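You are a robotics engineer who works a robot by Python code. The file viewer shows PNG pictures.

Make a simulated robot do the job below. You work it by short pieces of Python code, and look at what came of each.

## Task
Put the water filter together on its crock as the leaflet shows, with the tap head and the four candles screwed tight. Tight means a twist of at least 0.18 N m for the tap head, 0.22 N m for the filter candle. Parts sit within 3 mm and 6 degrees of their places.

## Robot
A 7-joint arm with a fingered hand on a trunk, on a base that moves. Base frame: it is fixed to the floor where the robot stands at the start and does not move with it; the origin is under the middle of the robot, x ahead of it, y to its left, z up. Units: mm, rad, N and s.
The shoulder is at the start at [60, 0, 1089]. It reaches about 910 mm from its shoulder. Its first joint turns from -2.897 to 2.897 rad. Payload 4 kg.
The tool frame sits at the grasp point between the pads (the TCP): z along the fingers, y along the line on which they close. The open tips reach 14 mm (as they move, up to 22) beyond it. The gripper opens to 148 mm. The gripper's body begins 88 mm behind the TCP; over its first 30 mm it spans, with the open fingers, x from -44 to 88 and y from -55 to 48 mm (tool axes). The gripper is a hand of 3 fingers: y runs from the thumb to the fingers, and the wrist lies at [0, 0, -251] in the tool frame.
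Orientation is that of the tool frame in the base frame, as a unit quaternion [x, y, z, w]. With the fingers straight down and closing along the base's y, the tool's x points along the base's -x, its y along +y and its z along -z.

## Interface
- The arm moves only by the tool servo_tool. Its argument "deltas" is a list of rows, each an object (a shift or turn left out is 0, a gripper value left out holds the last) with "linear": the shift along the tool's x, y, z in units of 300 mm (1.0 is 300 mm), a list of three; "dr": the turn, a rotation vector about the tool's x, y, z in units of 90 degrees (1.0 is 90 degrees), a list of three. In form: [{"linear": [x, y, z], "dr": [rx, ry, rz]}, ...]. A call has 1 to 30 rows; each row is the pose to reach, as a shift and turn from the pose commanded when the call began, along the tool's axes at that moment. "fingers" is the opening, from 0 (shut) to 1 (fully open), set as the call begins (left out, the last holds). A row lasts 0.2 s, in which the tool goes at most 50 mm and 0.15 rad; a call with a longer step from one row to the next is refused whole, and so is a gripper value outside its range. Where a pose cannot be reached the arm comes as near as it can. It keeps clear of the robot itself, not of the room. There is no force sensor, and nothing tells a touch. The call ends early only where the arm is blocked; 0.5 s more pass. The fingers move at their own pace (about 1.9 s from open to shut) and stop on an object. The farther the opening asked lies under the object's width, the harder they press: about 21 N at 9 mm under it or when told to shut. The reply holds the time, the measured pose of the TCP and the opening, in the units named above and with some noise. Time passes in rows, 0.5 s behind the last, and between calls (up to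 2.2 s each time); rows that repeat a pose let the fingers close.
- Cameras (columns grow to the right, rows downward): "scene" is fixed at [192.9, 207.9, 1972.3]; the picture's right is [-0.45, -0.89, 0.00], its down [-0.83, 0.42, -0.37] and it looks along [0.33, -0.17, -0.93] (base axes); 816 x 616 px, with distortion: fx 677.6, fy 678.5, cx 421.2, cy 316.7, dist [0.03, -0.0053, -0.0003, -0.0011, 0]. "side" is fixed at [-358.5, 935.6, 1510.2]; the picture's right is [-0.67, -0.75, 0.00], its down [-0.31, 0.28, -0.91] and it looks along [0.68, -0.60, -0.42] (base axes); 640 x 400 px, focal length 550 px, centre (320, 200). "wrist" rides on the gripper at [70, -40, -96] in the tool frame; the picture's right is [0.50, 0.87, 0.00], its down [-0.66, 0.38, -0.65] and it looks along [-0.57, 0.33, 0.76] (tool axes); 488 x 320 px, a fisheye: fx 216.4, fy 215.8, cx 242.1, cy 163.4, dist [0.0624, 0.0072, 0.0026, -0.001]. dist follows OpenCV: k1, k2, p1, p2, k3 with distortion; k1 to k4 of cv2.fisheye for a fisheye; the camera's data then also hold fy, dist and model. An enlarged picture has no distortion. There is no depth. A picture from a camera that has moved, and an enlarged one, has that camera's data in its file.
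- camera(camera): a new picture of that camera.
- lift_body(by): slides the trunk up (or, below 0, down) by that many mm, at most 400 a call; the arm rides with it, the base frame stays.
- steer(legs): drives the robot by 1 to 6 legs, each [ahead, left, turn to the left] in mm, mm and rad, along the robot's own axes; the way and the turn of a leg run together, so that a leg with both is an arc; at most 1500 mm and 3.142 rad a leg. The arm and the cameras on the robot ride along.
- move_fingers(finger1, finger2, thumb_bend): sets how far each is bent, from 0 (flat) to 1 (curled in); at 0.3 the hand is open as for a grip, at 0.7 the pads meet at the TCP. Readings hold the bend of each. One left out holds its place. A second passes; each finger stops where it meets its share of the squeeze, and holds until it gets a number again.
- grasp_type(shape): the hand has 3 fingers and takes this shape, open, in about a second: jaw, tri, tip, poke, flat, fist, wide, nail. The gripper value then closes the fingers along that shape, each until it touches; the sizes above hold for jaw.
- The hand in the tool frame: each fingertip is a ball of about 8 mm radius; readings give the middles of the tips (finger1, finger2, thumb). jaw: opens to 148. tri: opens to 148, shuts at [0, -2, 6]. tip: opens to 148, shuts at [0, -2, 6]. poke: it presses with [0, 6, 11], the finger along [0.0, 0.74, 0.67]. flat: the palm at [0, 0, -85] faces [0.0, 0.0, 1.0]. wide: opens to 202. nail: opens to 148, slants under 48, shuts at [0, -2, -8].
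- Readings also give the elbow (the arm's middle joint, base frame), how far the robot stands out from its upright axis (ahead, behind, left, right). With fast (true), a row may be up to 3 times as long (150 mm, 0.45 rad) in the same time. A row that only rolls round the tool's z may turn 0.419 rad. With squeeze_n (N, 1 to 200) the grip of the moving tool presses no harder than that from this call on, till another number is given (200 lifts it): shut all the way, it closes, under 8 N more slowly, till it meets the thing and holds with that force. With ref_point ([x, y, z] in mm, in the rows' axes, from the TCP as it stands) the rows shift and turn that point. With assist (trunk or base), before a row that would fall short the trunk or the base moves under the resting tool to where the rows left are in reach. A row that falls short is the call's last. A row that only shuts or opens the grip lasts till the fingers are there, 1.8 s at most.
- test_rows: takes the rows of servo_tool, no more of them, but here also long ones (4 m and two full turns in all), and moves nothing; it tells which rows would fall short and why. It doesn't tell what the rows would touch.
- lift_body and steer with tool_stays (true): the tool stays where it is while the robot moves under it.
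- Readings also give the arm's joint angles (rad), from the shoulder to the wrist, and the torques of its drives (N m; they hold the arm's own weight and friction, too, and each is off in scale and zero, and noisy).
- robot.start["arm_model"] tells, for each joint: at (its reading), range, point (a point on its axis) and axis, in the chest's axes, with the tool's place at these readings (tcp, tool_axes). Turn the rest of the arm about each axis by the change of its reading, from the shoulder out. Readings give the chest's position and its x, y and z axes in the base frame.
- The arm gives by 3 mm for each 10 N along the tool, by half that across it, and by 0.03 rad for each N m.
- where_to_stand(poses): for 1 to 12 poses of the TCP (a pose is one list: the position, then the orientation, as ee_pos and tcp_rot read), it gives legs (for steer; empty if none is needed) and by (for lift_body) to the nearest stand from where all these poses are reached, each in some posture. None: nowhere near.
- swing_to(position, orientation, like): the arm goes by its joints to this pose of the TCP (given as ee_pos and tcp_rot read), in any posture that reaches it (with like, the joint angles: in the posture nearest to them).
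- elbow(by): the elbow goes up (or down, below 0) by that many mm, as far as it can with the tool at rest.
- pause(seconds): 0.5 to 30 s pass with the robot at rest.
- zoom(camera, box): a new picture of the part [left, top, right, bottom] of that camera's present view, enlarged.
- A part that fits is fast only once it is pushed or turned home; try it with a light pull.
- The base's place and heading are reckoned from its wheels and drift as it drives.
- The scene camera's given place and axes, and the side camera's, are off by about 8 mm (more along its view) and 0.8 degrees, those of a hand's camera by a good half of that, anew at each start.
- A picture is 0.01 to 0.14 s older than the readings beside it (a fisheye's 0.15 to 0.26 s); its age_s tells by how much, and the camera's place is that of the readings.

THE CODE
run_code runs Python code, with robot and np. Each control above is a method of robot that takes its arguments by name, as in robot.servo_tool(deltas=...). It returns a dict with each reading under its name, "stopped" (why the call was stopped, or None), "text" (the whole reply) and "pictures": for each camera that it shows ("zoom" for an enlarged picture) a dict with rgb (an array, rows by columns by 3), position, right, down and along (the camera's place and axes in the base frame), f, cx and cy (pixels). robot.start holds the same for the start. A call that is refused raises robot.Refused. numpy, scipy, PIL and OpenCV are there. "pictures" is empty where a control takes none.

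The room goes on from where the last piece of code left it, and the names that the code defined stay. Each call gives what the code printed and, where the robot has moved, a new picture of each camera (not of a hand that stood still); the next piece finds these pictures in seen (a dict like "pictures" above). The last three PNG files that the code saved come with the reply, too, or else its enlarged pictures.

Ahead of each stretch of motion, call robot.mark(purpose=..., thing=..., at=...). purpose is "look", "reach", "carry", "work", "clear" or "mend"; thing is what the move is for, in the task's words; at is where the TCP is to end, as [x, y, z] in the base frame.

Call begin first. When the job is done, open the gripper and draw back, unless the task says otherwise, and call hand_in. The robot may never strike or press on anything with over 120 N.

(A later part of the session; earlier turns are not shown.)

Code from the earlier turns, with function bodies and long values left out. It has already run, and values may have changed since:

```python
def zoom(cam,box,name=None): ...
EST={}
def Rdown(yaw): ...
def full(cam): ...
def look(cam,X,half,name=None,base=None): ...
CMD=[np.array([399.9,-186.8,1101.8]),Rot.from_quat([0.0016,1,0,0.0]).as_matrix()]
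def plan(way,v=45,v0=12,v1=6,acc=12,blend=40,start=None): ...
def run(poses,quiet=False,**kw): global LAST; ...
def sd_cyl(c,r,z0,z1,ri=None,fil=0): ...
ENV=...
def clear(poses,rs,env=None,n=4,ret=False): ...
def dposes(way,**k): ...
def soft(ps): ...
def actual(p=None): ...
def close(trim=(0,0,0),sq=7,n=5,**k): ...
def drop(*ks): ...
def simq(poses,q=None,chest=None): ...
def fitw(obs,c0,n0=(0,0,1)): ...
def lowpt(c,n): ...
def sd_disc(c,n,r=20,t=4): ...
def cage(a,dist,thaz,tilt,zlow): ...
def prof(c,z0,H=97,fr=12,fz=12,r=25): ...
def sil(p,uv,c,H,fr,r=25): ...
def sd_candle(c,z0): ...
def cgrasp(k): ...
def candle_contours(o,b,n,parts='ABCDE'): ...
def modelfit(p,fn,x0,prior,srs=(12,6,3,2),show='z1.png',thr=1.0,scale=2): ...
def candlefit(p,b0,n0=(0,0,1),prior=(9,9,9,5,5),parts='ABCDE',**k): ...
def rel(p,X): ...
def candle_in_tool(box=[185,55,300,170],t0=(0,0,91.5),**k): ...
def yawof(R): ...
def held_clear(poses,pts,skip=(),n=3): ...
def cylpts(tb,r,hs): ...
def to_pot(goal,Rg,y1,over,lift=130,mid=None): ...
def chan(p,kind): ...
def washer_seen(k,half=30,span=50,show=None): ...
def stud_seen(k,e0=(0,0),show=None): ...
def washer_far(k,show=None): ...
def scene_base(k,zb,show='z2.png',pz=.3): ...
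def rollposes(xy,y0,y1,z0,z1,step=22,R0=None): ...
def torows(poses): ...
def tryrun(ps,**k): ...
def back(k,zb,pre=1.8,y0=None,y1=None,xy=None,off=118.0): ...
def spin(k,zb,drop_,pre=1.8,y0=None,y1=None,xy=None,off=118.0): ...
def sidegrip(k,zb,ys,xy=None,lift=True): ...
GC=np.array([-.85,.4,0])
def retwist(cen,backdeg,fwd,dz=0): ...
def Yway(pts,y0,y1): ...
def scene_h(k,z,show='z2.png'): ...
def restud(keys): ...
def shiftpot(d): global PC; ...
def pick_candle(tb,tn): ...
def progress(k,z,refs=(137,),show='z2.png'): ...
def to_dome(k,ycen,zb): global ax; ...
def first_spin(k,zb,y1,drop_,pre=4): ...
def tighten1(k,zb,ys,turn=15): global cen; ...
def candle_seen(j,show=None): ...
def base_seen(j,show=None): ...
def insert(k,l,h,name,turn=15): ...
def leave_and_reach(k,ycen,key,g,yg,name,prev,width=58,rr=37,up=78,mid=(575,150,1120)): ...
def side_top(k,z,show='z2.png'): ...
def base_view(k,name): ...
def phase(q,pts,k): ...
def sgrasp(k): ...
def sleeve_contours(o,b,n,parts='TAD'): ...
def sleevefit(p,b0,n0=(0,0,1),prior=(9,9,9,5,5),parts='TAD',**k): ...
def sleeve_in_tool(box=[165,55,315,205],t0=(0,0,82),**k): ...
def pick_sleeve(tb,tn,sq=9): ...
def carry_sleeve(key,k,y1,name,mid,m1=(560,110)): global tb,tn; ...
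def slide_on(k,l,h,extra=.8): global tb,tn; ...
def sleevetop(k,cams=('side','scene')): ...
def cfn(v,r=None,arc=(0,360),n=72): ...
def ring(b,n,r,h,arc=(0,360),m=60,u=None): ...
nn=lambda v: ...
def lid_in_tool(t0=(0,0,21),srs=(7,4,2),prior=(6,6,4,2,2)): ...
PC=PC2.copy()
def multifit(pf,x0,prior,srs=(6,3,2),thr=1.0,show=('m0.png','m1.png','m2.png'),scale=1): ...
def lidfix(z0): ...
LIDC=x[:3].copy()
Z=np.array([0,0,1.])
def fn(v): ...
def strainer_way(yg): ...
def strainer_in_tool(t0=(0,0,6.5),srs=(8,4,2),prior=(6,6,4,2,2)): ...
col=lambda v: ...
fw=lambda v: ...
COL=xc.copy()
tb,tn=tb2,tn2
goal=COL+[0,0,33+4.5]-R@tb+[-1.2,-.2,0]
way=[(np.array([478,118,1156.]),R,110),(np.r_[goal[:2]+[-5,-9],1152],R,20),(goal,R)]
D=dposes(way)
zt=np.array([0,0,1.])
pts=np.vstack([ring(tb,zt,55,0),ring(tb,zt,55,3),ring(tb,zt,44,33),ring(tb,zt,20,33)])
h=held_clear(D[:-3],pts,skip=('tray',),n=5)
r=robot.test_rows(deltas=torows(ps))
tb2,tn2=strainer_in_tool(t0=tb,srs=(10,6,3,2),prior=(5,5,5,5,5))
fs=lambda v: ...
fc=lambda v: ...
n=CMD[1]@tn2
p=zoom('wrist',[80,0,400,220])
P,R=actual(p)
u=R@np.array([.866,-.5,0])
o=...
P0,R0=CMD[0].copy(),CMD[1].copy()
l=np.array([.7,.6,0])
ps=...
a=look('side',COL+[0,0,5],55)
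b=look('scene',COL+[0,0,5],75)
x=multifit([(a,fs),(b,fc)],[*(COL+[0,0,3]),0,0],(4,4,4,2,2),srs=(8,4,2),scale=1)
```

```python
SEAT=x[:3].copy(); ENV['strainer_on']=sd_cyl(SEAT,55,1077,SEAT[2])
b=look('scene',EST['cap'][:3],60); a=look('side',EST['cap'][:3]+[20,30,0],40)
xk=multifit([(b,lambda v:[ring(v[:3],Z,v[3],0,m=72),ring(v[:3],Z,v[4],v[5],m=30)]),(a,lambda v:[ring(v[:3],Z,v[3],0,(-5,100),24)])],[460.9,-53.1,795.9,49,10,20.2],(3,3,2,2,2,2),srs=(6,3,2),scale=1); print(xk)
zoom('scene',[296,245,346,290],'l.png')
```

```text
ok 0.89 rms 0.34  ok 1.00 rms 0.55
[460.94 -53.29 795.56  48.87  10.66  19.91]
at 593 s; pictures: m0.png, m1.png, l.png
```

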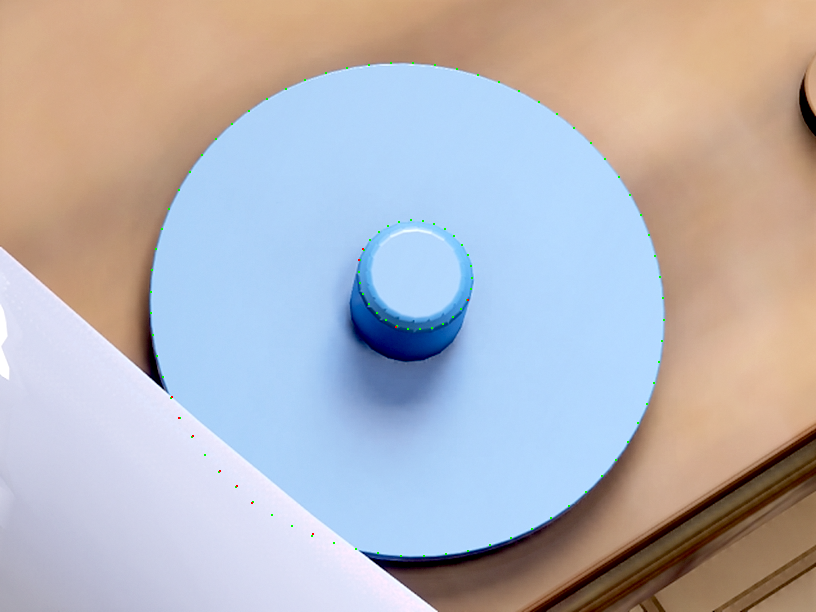

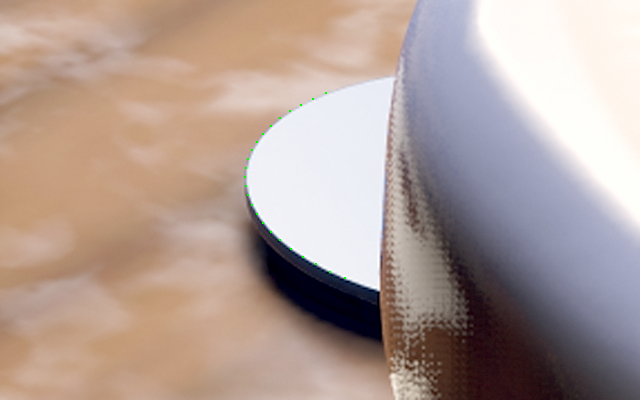

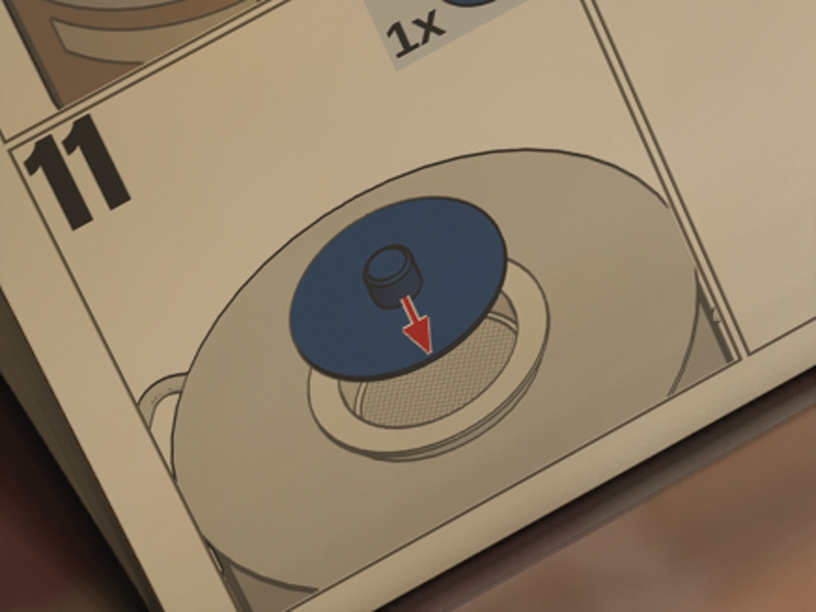

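```python
CAP=xk[:3].copy(); P,R=CMD[0].copy(),CMD[1].copy(); yg=-120
g=CAP+[0,0,21+2.2]-Rdown(yg)@GC
a=[(P+[0,0,.2],R),(P+[0,0,2],R),(P+[0,0,13],R),(P+[-1,-2,27],R)]
sv=[CMD[0].copy(),CMD[1].copy()]; CMD[0],CMD[1]=a[-1][0].copy(),a[-1][1].copy()
try:
    way=[(np.array([540,170,1140.]),R,70),(g+[10,22,170],R,110),(g+[0,0,40],R,20),(g,R)]
    D=dposes(way); env={k:v for k,v in ENV.items() if k not in('tray',)}
    o=clear(D[:20],67,env=env,ret=True); o2=clear(D[12:],26,env=env,ret=True); print(o[:3],o2[:4])
    ps=soft(plan(way,v=48,v0=14,v1=2,acc=13))
finally: CMD[0],CMD[1]=sv
Q=simq(a+ps); r=robot.test_rows(deltas=torows(a+ps)); print(len(ps),r['text'])
assert o[0][0]>10 and o2[0][0]>1 and r['text'].startswith('every')
robot.mark(purpose='clear',thing='strainer',at=a[-1][0].round().tolist()); run(a,fingers=119/148,squeeze_n=14,quiet=True)
robot.mark(purpose='reach',thing='blue cap',at=g.round().tolist()); run(ps,fingers=36/148)
def cap_in_tool(t0=(0,0,23),srs=(8,4,2),prior=(6,6,4,1,1)):
    p=zoom('wrist',[160,40,320,200]); P,R=actual(p); b0=P+R@np.array(t0); u=R@np.array([.866,-.5,0])
    fn=lambda v:[ring(v[:3],nn(v),48.9,0,(-40,40),20,u=u),ring(v[:3],nn(v),48.9,0,(100,160),18,u=u),ring(v[:3],nn(v),48.9,0,(200,260),18,u=u)]
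    x=modelfit(p,fn,[*b0,0,0],prior,srs=srs); tb=R.T@(x[:3]-P); tn=R.T@nn(x)
    print('cap top in tool',tb.round(2),'tilt',np.degrees(tn[:2]).round(2),'base',x[:3].round(2),'TCP-CMD',P-CMD[0]); return tb,tn
tb,tn=cap_in_tool()
```

```text
[(19.7, 'strainer_on', 'f0d', 2), (23.1, 'collar_on', 'f0d', 3), (35.7, 'lid_on', 'f0d', 0)] [(2.1, 'cap', 'f0d', 48), (7.1, 'knob', 'f1d', 48), (38.8, 'lid_on', 'f0d', 0), (42.0, 'pot2', 'f0d', 1)]
q min [-0.71  0.04 -0.37  1.15  0.01  0.05 -0.03] 
q max [ 0.21  0.67 -0.02  2.46  0.32  1.39  1.17  0.  ] 
max step [0.12 0.12 0.11 0.16 0.1  0.15 0.15]
18 every row is in reach
fingertips at the last pose, as now bent (base frame): [[511.0, -22.0, 812.0], [459.0, -112.0, 812.0], [407.0, -21.0, 812.0]]
t 598.5 pos [462.3 -52.2 817.2] err [ 1.29  0.15 -1.56] rot err deg [0.1  0.06 0.26] w 37.2 stop None
   q [0.204, 0.674, -0.031, 2.423, 0.398, 0.052, -0.11] tau [0.19, -11.36, 0.31, -1.32, 0.0, -0.01, 0.01] chest z 1149.3
   tips [[21.4, 12.8, 5.7], [-22.9, 13.6, 4.8], [0.4, -26.2, 6.3]] bend [0.6, 0.6, 0.6]
  fit ok 0.96 rms 0.22 sd [0.04 0.04 0.11 0.12 0.23]
cap top in tool [ 0.55 -0.86 20.61] tilt [-0.19 -0.16] base [460.58 -50.26 795.45] TCP-CMD [ 0.07  1.18 -2.71]
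at 599 s; pictures: scene, wrist, side, z1.png
```

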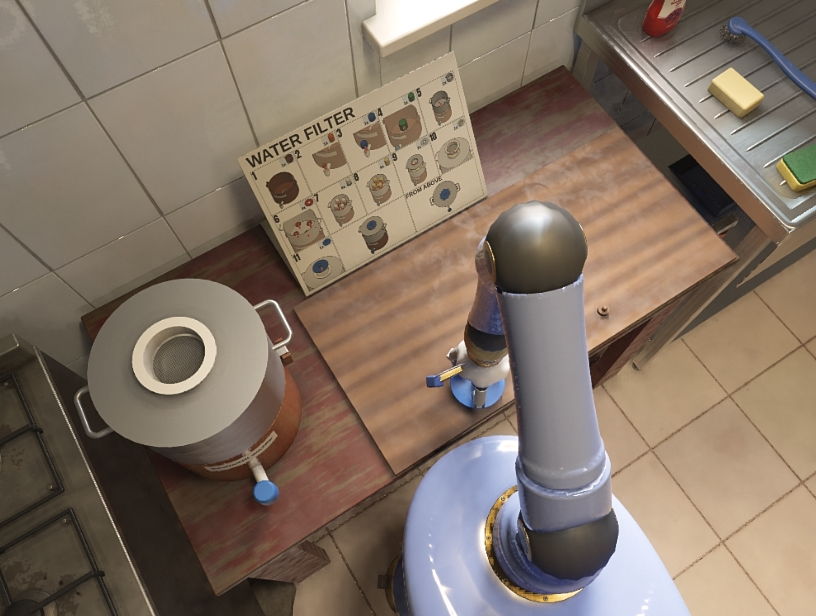

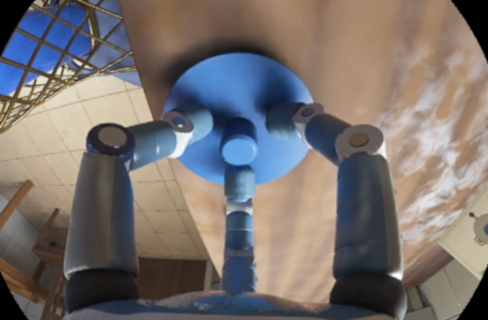

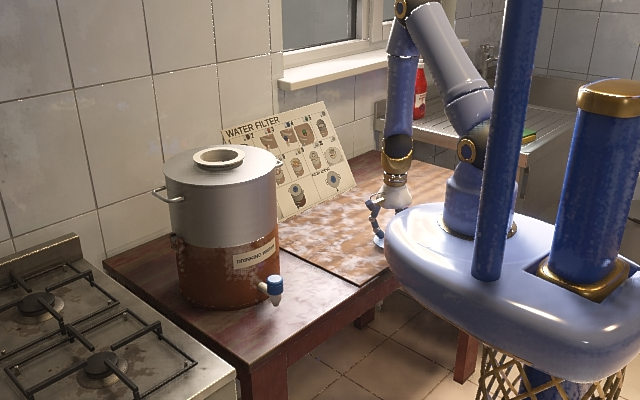

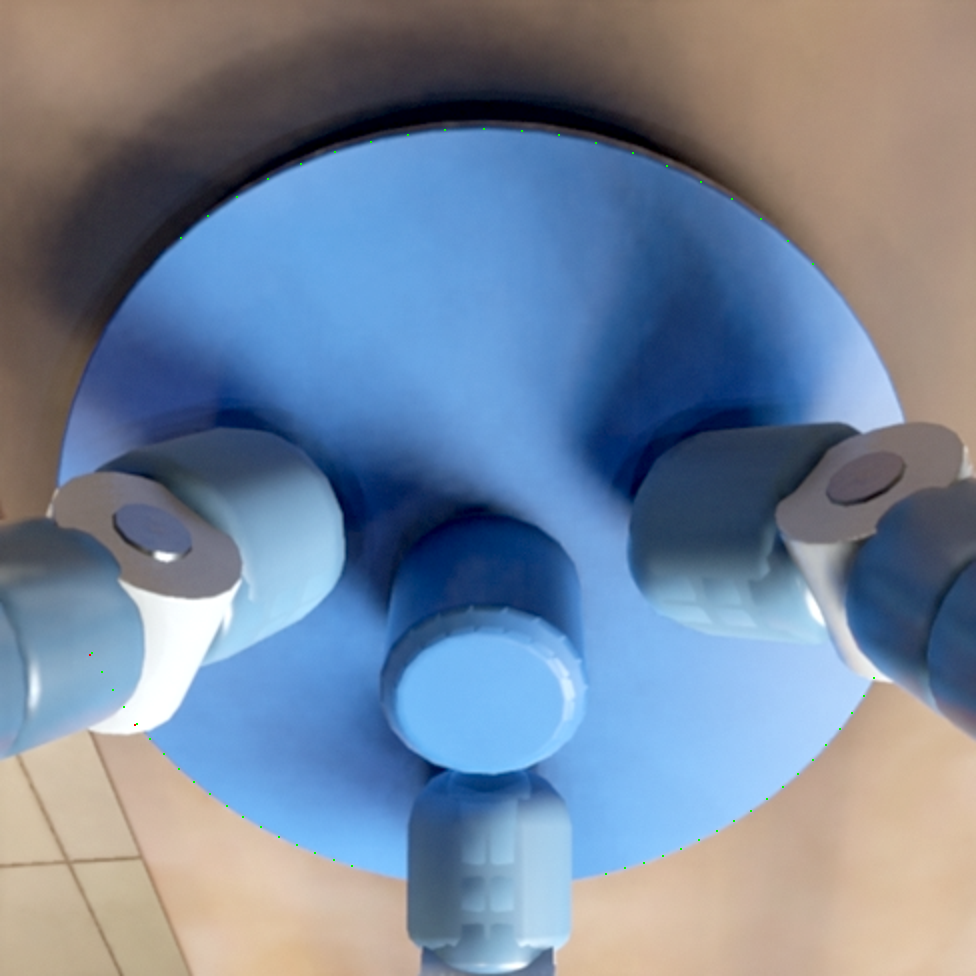

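```python
robot.mark(purpose='reach',thing='blue cap',at=(CMD[0]+[0,0,1.8]).round().tolist())
close(CMD[1]@np.r_[(tb-GC)[:2]*.6,-1.8],9,3)
tb,tn=cap_in_tool(t0=(0,0,21.3),prior=(6,6,4,3,3))
a=look('side',SEAT,50); b=look('scene',SEAT,70)
f2=lambda v:[ring(v[:3],nn(v),40.9,0),ring(v[:3],nn(v),55,0)]
x=multifit([(a,f2),(b,f2)],[*SEAT,0,0],(4,4,4,2,2),srs=(6,3,2),scale=1); print(x,'top - collar',x[:3]-COL); SEAT=x[:3].copy()
```

```text
t 599.6 pos [460.2 -50.9 821. ] err [-0.58  0.35  0.44] rot err deg [0.1  0.06 0.26] w 16.4 stop None
   q [0.199, 0.661, -0.035, 2.429, 0.4, 0.058, -0.108] tau [0.01, -10.85, 0.06, -1.54, -0.03, -0.02, -0.02] chest z 1149.4
   tips [[16.2, 8.4, 6.5], [-15.9, 8.3, 6.9], [-0.3, -15.8, 5.6]] bend [0.64, 0.64, 0.66]
  fit ok 0.93 rms 0.28 sd [0.04 0.05 0.14 0.13 0.28]
cap top in tool [ 0.21  0.44 23.02] tilt [-0.18 -0.1 ] base [460.67 -50.82 796.27] TCP-CMD [-0.54  0.44 -1.26]
  ok 1.00 rms 0.19  ok 0.97 rms 0.24
[ 609.07  357.34 1094.25    0.26   -0.04] top - collar [-0.05  0.56  3.16]
at 600 s; pictures: scene, wrist, side, z1.png, m0.png, m1.png
```

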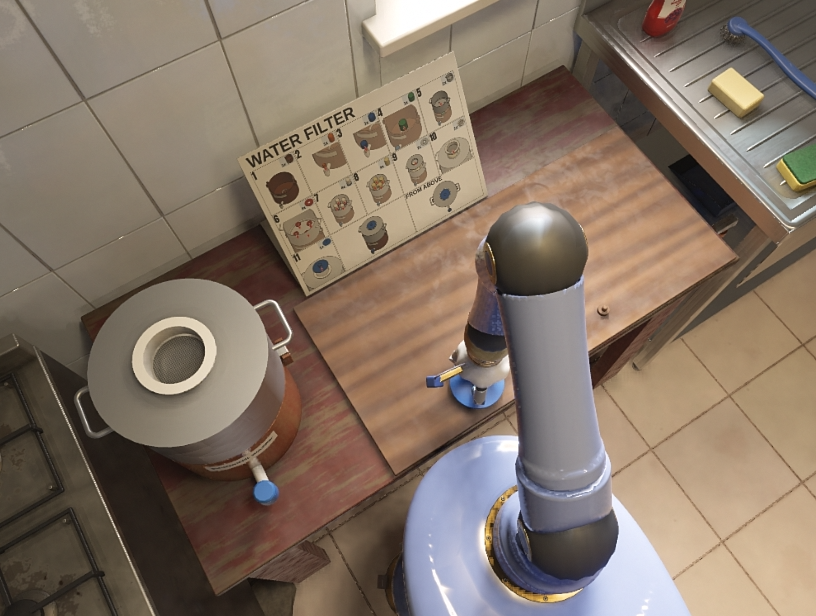

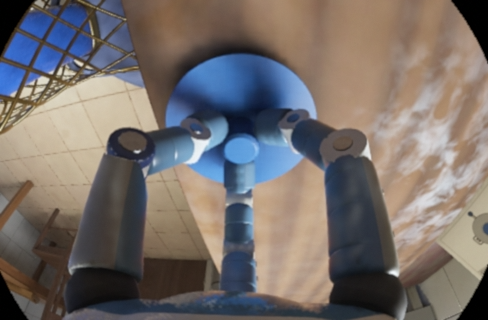

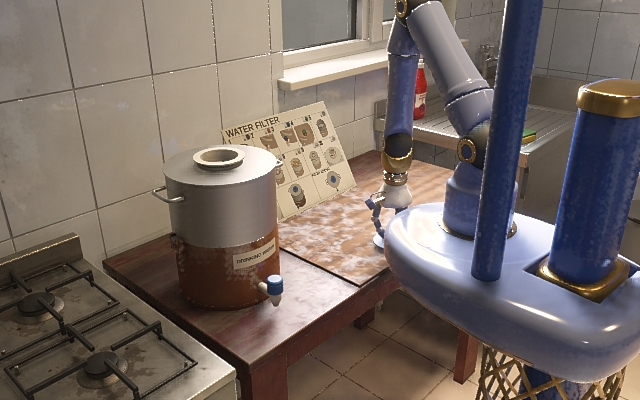

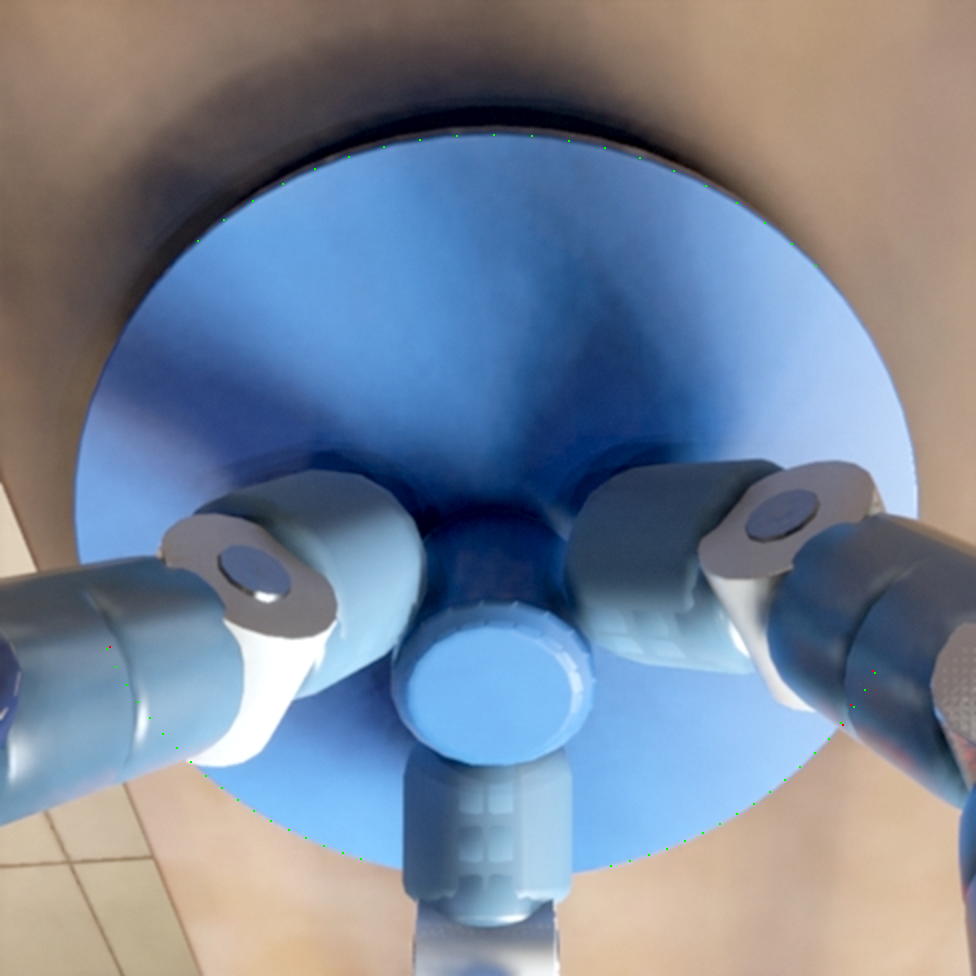

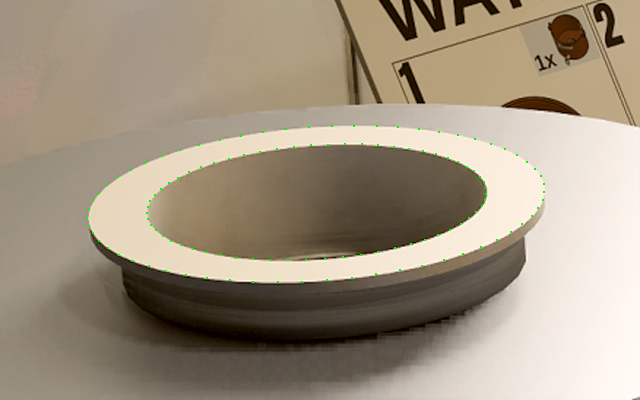

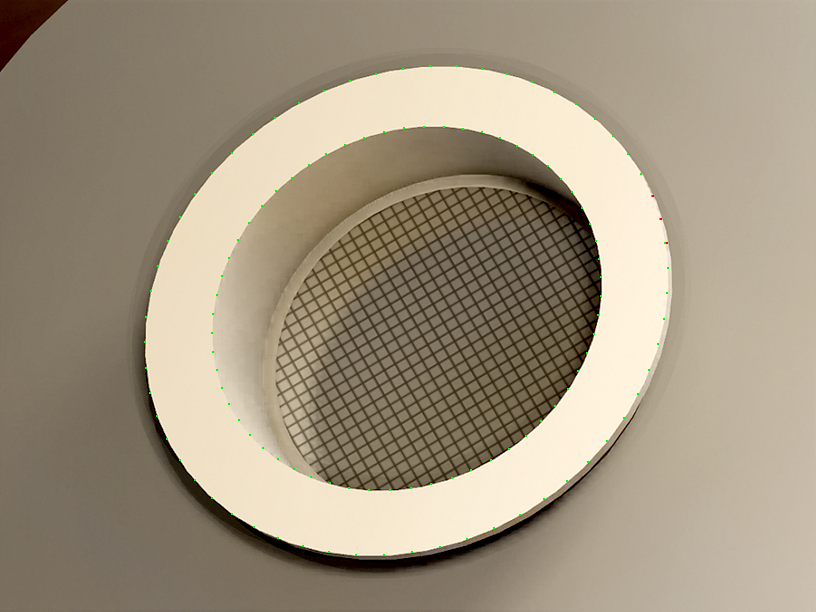

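```python
drop('cap'); drop('knob'); P,R=CMD[0].copy(),CMD[1].copy()
goal=SEAT+[0,0,10.4+5]-R@tb+[-.5,.3,0]
way=[(P+[2,0,70],R,35),(np.array([505,75,1156.]),R,130),(np.r_[goal[:2]+[-5,-11],1150],R,20),(goal,R)]
D=dposes(way); zt=np.array([0,0,1.])
pts=np.vstack([ring(tb,zt,49,0),ring(tb,zt,49,3),ring(tb,zt,41,10.4),ring(tb,zt,20,10.4)])
h=held_clear(D[:-3],pts,skip=('tray',),n=5); print(h); o=clear(D[2:],17,ret=True); print(o[:3])
ps=soft(plan(way,v=44,v0=5,v1=1.5,acc=10)); print(len(ps)); Q=simq(ps); r=robot.test_rows(deltas=torows(ps)); print(r['text'])
assert h[0][0]>8 and o[0][0]>10 and r['text'].startswith('every')
robot.mark(purpose='carry',thing='blue cap',at=(goal-[0,0,12.4]).round().tolist())
run(ps)
tb2,tn2=cap_in_tool(t0=tb,prior=(6,6,4,3,3))
look('side',SEAT+[0,0,12],50,'s.png'); look('scene',SEAT+[0,0,10],70,'c.png')
```

```text
[(22.5, 'strainer_on', 57), (25.5, 'collar_on', 57), (39.5, 'lid_on', 57), (43.6, 'pot2', 52), (48.3, 'pin1', 0)]
[(17.4, 'strainer_on', 'f0d', 58), (20.4, 'collar_on', 'f0d', 58), (34.4, 'lid_on', 'f0d', 58)]
21
q min [-0.68 -0.03 -0.31  1.14 -0.01  0.08 -0.1 ] 
q max [ 0.18  0.63 -0.    2.46  0.4   1.41  1.2   0.  ] 
max step [0.12 0.12 0.09 0.13 0.11 0.14 0.17]
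every row is in reach
fingertips at the last pose, as now bent (base frame): [[624.0, 367.0, 1126.0], [608.0, 339.0, 1125.0], [594.0, 365.0, 1126.0]]
t 604.3 pos [ 608.9  357.9 1132.1] err [ 0.82  0.22 -0.58] rot err deg [0.04 0.16 0.26] w 18.5 stop None
   q [-0.744, 0.618, -0.115, 1.127, 0.07, 1.401, 1.154] tau [0.04, -16.01, -0.27, -6.08, -0.02, -0.05, 0.0] chest z 1149.4
   tips [[14.1, 9.5, 5.9], [-15.5, 7.7, 4.9], [0.0, -15.0, 5.6]] bend [0.66, 0.65, 0.65]
  fit ok 0.93 rms 0.36 sd [0.05 0.06 0.19 0.17 0.38]
cap top in tool [ 0.75  0.68 23.15] tilt [ 0.69 -1.53] base [ 609.4   359.87 1109.48] TCP-CMD [ 0.4   1.86 -0.04]
at 604 s; pictures: scene, wrist, side, z1.png, s.png, c.png
```

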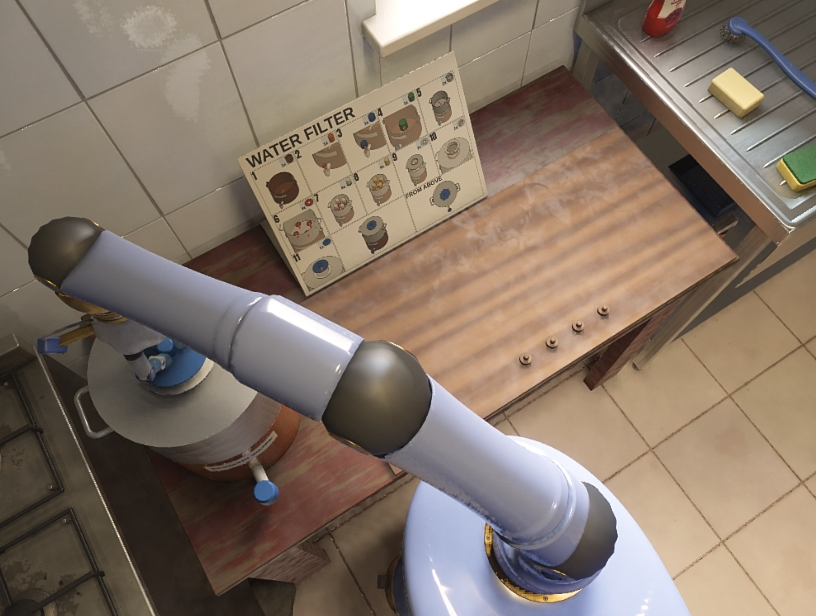

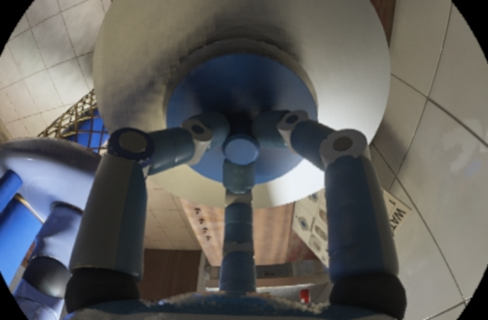

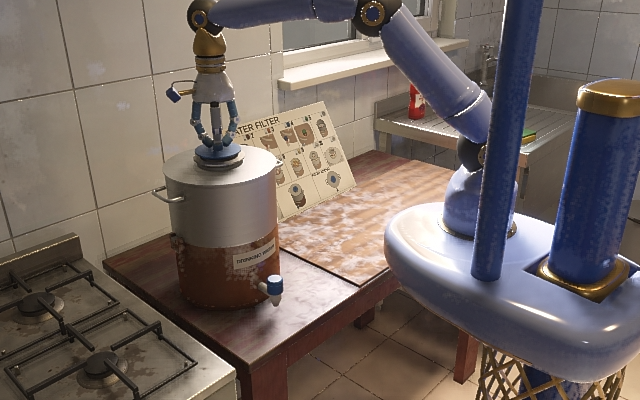

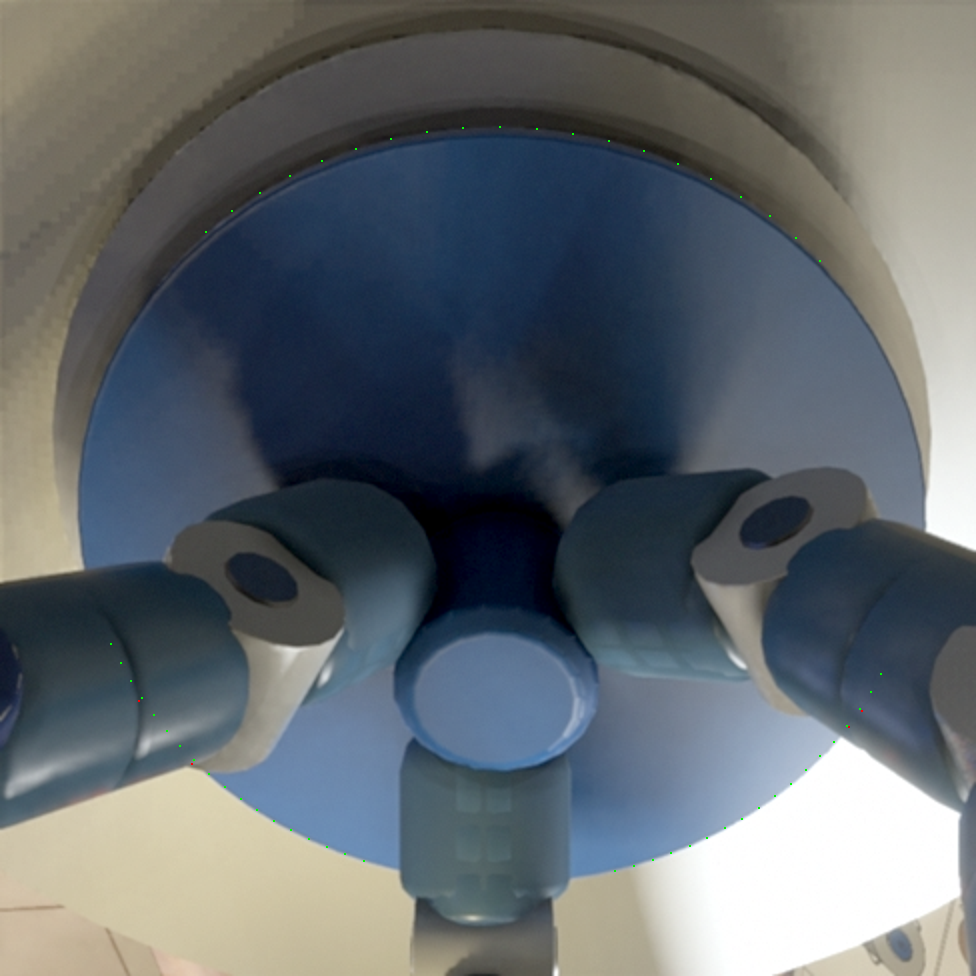

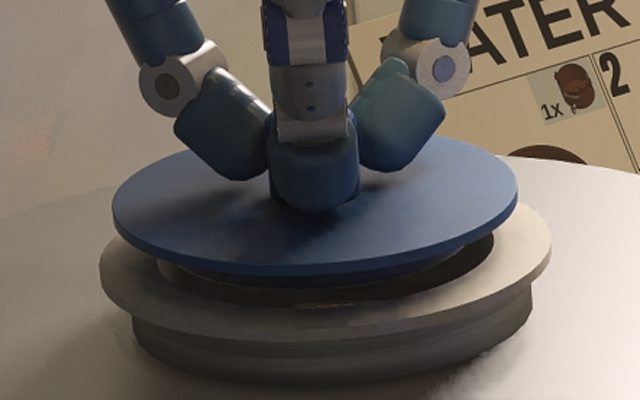

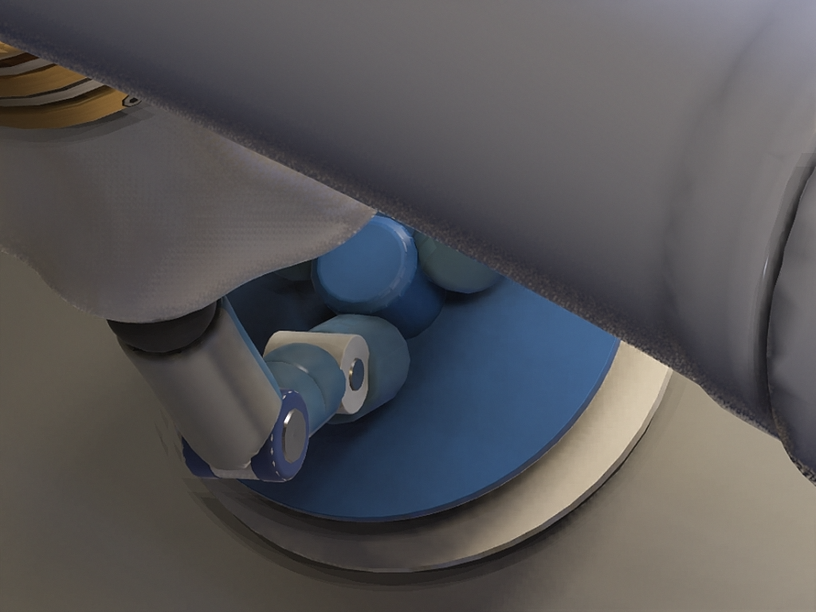

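```python
def capfix(z0,full_=False):
    a=look('side',SEAT+[0,0,8],50); b=look('scene',SEAT+[0,0,8],70)
    fs=lambda v:[ring(v[:3],nn(v),48.9,0,(15,290),55)] if not full_ else [ring(v[:3],nn(v),48.9,0,m=70)]
    fc=lambda v:[ring(v[:3],nn(v),48.9,-3,(150,250),30)] if not full_ else [ring(v[:3],nn(v),48.9,-3,(150,250),24),ring(v[:3],nn(v),48.9,0,(-60,100),30)]
    x=multifit([(a,fs),(b,fc)],[*SEAT[:2],z0,0,0],(4,4,4,3,3),srs=(7,4,2),scale=1); print(x,'cap top - strainer top',x[:3]-SEAT,'tilt',np.degrees(x[3:]/100)); return x
x=capfix(1109.3)
p=zoom('wrist',[160,35,320,195]); P,R=actual(p); u=R@np.array([.866,-.5,0])
xx=modelfit(p,lambda v:[ring(v[:3],nn(x),48.9,-3,(-60,60),24,u=u),ring(v[:3],nn(x),48.9,0,(125,165),12,u=u),ring(v[:3],nn(x),48.9,0,(195,235),12,u=u),ring(np.r_[v[3:5],v[2]-(x[2]-SEAT[2])],Z,55,0,(-70,70),30,u=u)],[*(P+R@tb2),*(P+R@tb2)[:2]],(3,3,2,3,3),srs=(8,4,2),show='w.png'); print('wrist: cap - strainer',xx[:2]-xx[3:])
```

```text
ok 0.91 rms 0.27  ok 0.80 rms 0.43
[ 610.38  358.26 1108.74   -0.98   -0.18] cap top - strainer top [ 1.31  0.91 14.48] tilt [-0.56 -0.11]
  fit ok 0.92 rms 0.45 sd [0.05 0.04 0.05 0.05 0.03]
wrist: cap - strainer [ 1.39 -0.84]
at 604 s; pictures: m0.png, m1.png, w.png
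```

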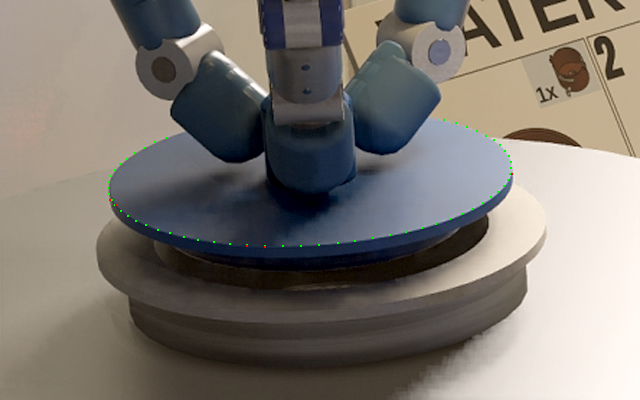

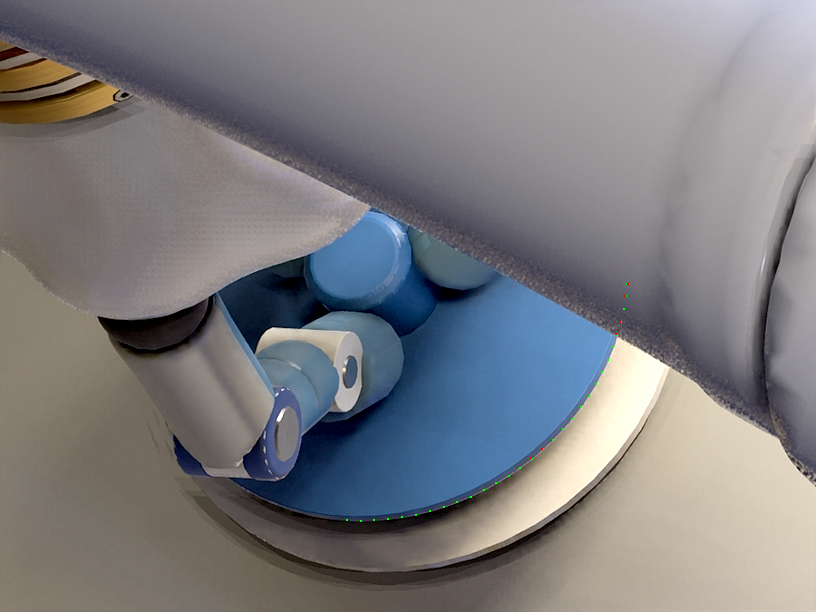

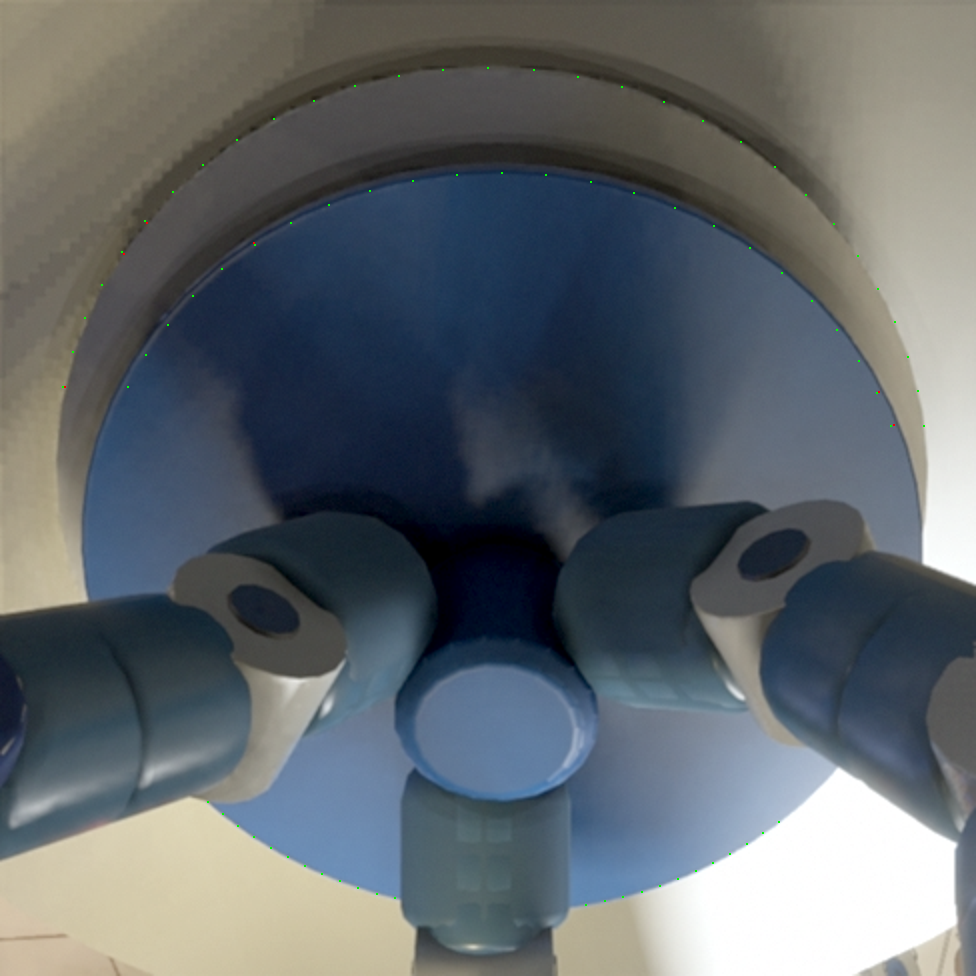

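```python
P0,R0=CMD[0].copy(),CMD[1].copy(); l=np.array([-1.35,-.9,0])
ps=[(P0+l*f+[0,0,z],R0) for f,z in [(.8,-.8),(1,-2.4),(1,-4.5),(1,-7),(1,-9.5),(1,-11.2),(1,-12.1),(1,-12.4)]]
run(ps)
x=capfix(SEAT[2]+3)
```

```text
t 605.9 pos [ 606.9  356.3 1120.8] err [ 0.17 -0.48  0.52] rot err deg [0.04 0.16 0.26] w 18.7 stop None
   q [-0.745, 0.613, -0.115, 1.171, 0.07, 1.361, 1.154] tau [0.19, -15.5, -0.31, -5.93, 0.01, -0.02, 0.0] chest z 1149.5
   tips [[15.6, 8.4, 4.7], [-15.5, 7.7, 4.9], [0.0, -15.0, 5.6]] bend [0.66, 0.66, 0.65]
  ok 0.96 rms 0.28  ok 0.93 rms 0.23
[ 608.42  356.73 1097.24    0.27   -0.08] cap top - strainer top [-0.65 -0.62  2.99] tilt [ 0.15 -0.05]
at 606 s; pictures: scene, wrist, side, m0.png, m1.png
```

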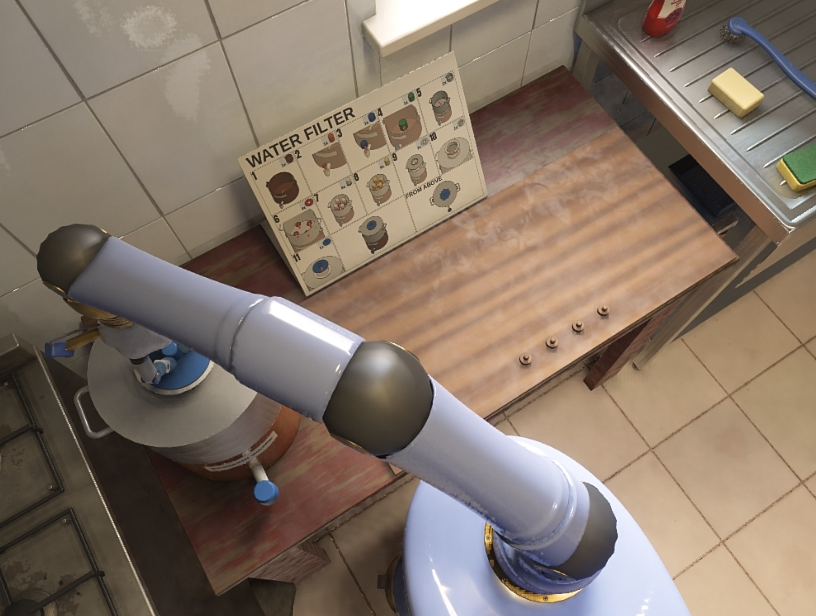

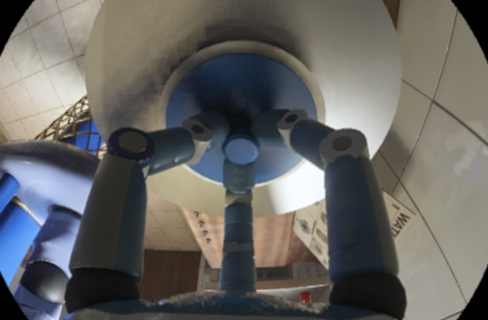

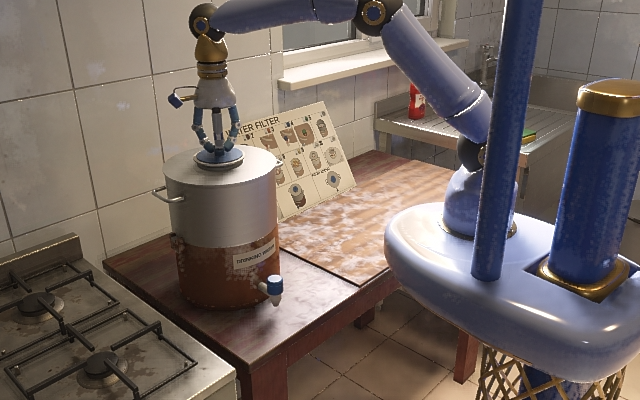

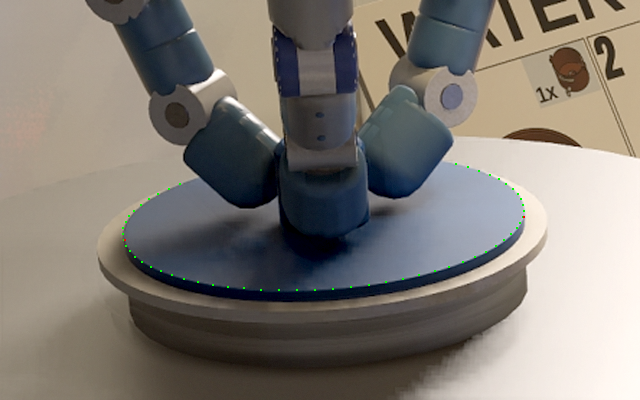

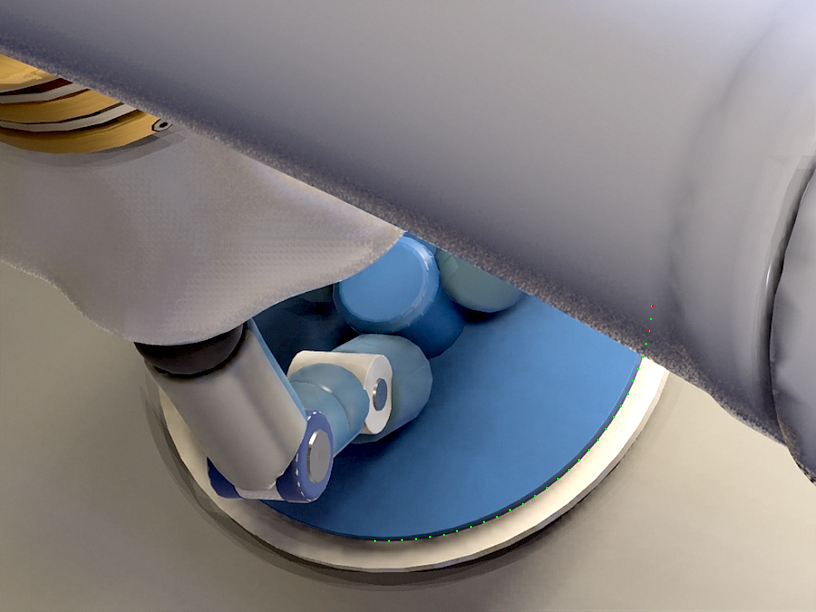

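```python
P,R=CMD[0].copy(),CMD[1].copy(); ENV['cap_on']=sd_cyl(SEAT,49,1090,SEAT[2]+3); ENV['knob_on']=sd_cyl(SEAT,11,1090,SEAT[2]+25)
end=np.array([560,120,1200.])
a=[(P+[0,0,.2],R),(P+[0,0,2],R),(P+[0,0,10],R)]
sv=[CMD[0].copy(),CMD[1].copy()]; CMD[0],CMD[1]=a[-1][0].copy(),a[-1][1].copy()
try:
    way=[(P+[-2,-6,72],R,35),(end,R)]; print(clear(dposes(way),50,ret=True)[:3]); ps=plan(way,v=42,v0=14,v1=4,acc=12)
finally: CMD[0],CMD[1]=sv
Q=simq(a+ps); assert Q[:,7].max()<1
robot.mark(purpose='clear',thing='blue cap',at=end.tolist()); run(a+ps,fingers=1.0,squeeze_n=200)
x=capfix(SEAT[2]+3,True)
xl=lidfix(1077.3); print('lid',xl[:3]-PC,np.degrees(xl[3:]/100))
look('side',np.r_[580,355,950],190,'s.png'); look('scene',np.r_[580,355,960],230,'c.png'); zoom('scene',[345,165,485,260],'l.png')
```

```text
[(13.6, 'cap_on', 'f0d', 0), (16.5, 'strainer_on', 'f0d', 0), (19.6, 'collar_on', 'f0d', 0)]
q min [-0.75  0.1  -0.25  1.06  0.03  1.35  0.77] 
q max [-0.5   0.61 -0.12  1.68  0.07  1.51  1.16  0.  ] 
max step [0.04 0.1  0.02 0.15 0.01 0.08 0.07]
t 611.0 pos [ 558.5  120.9 1198.9] err [-1.5  0.9 -1.1] rot err deg [ 0.16 -0.04  0.26] w 147.0 stop None
   q [-0.48, 0.099, -0.227, 1.676, 0.026, 1.37, 0.766] tau [-0.14, -8.61, 0.0, -6.21, -0.08, 0.1, 0.03] chest z 1149.5
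   tips [[70.3, 41.4, 6.4], [-71.0, 41.0, 5.4], [0.2, -82.1, 6.2]] bend [0.3, 0.3, 0.3]
  ok 0.93 rms 0.33  ok 0.98 rms 0.28
[ 608.47  356.76 1097.32    0.15   -0.17] cap top - strainer top [-0.6  -0.59  3.06] tilt [ 0.09 -0.1 ]
  ok 0.94 rms 0.24  ok 1.00 rms 0.25
lid [-0.12  0.16  2.99] [0.13 0.01]
at 611 s; pictures: scene, wrist, side, s.png, c.png, l.png
```

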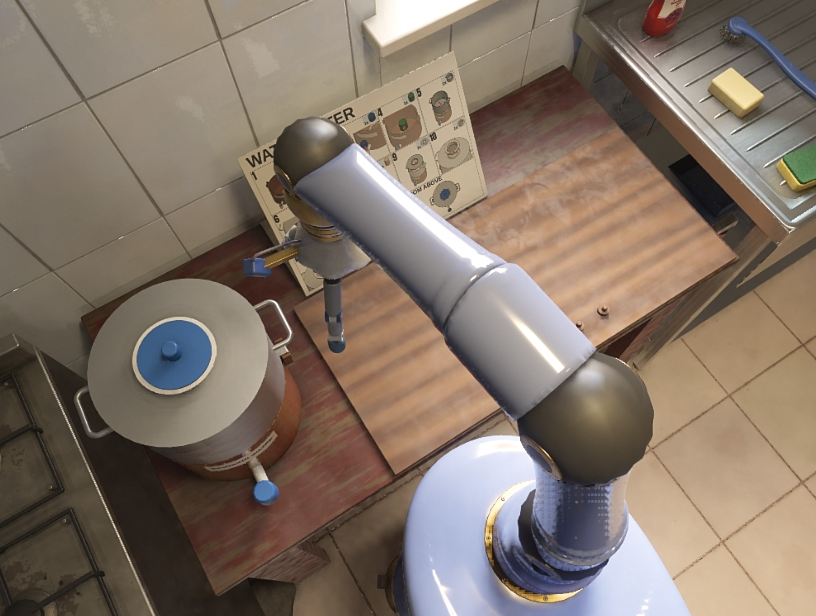

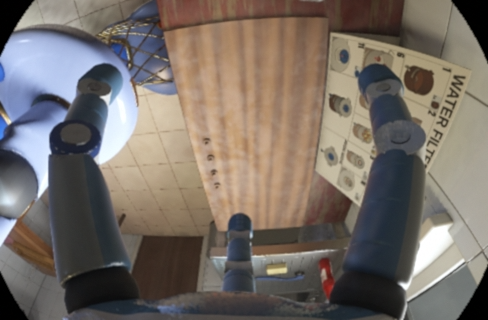

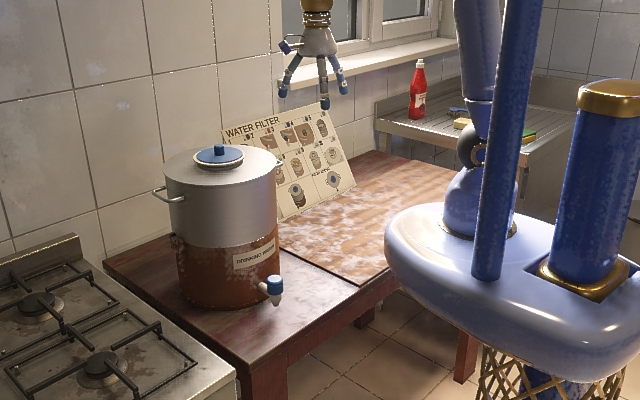

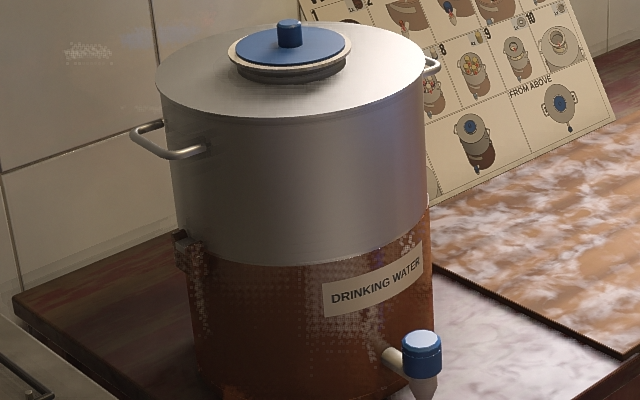

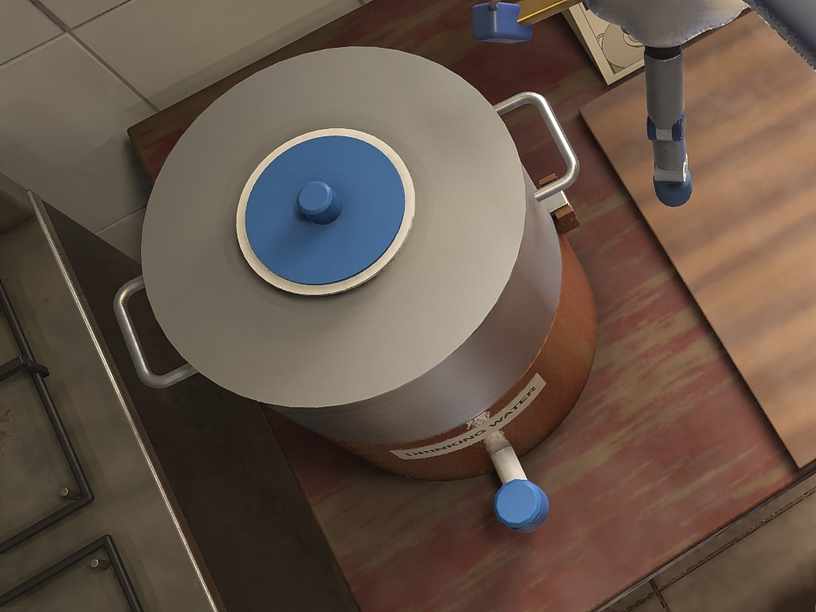

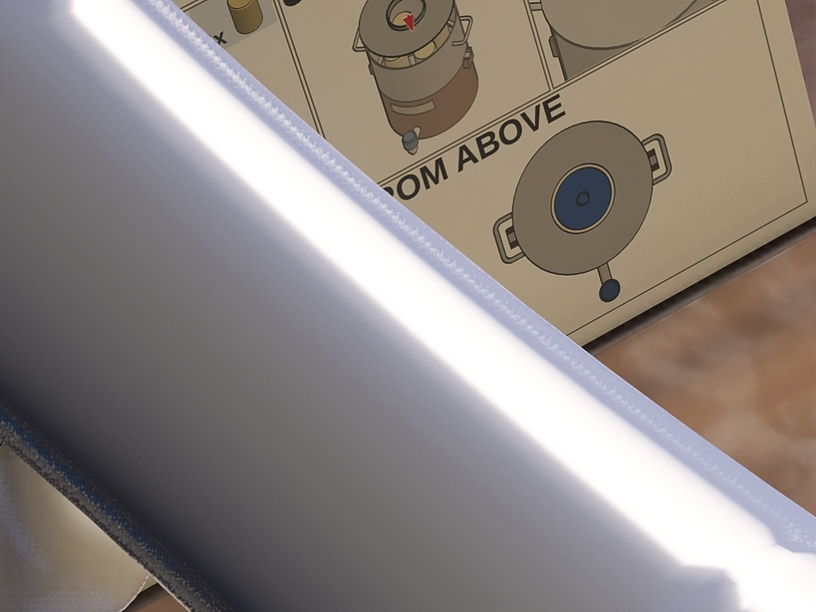

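```python
from PIL import Image
s0=robot.start['pictures']; a=full('scene'); b=full('side')
Image.fromarray(np.hstack([s0['scene']['rgb'],a['rgb']])).save('cmp.png')
Image.fromarray(np.hstack([s0['side']['rgb'],b['rgb']])).save('cmp2.png')
t=[look('side',np.r_[604,480,925],30)['rgb'],look('side',np.r_[445,348,840],36)['rgb']]
Image.fromarray(np.hstack(t)).save('det.png')
print('chamber - crock',PC[:2]-EST['crock'][:2])
```

```text
chamber - crock [0.65 0.89]
at 611 s; pictures: cmp.png, cmp2.png, det.png
```

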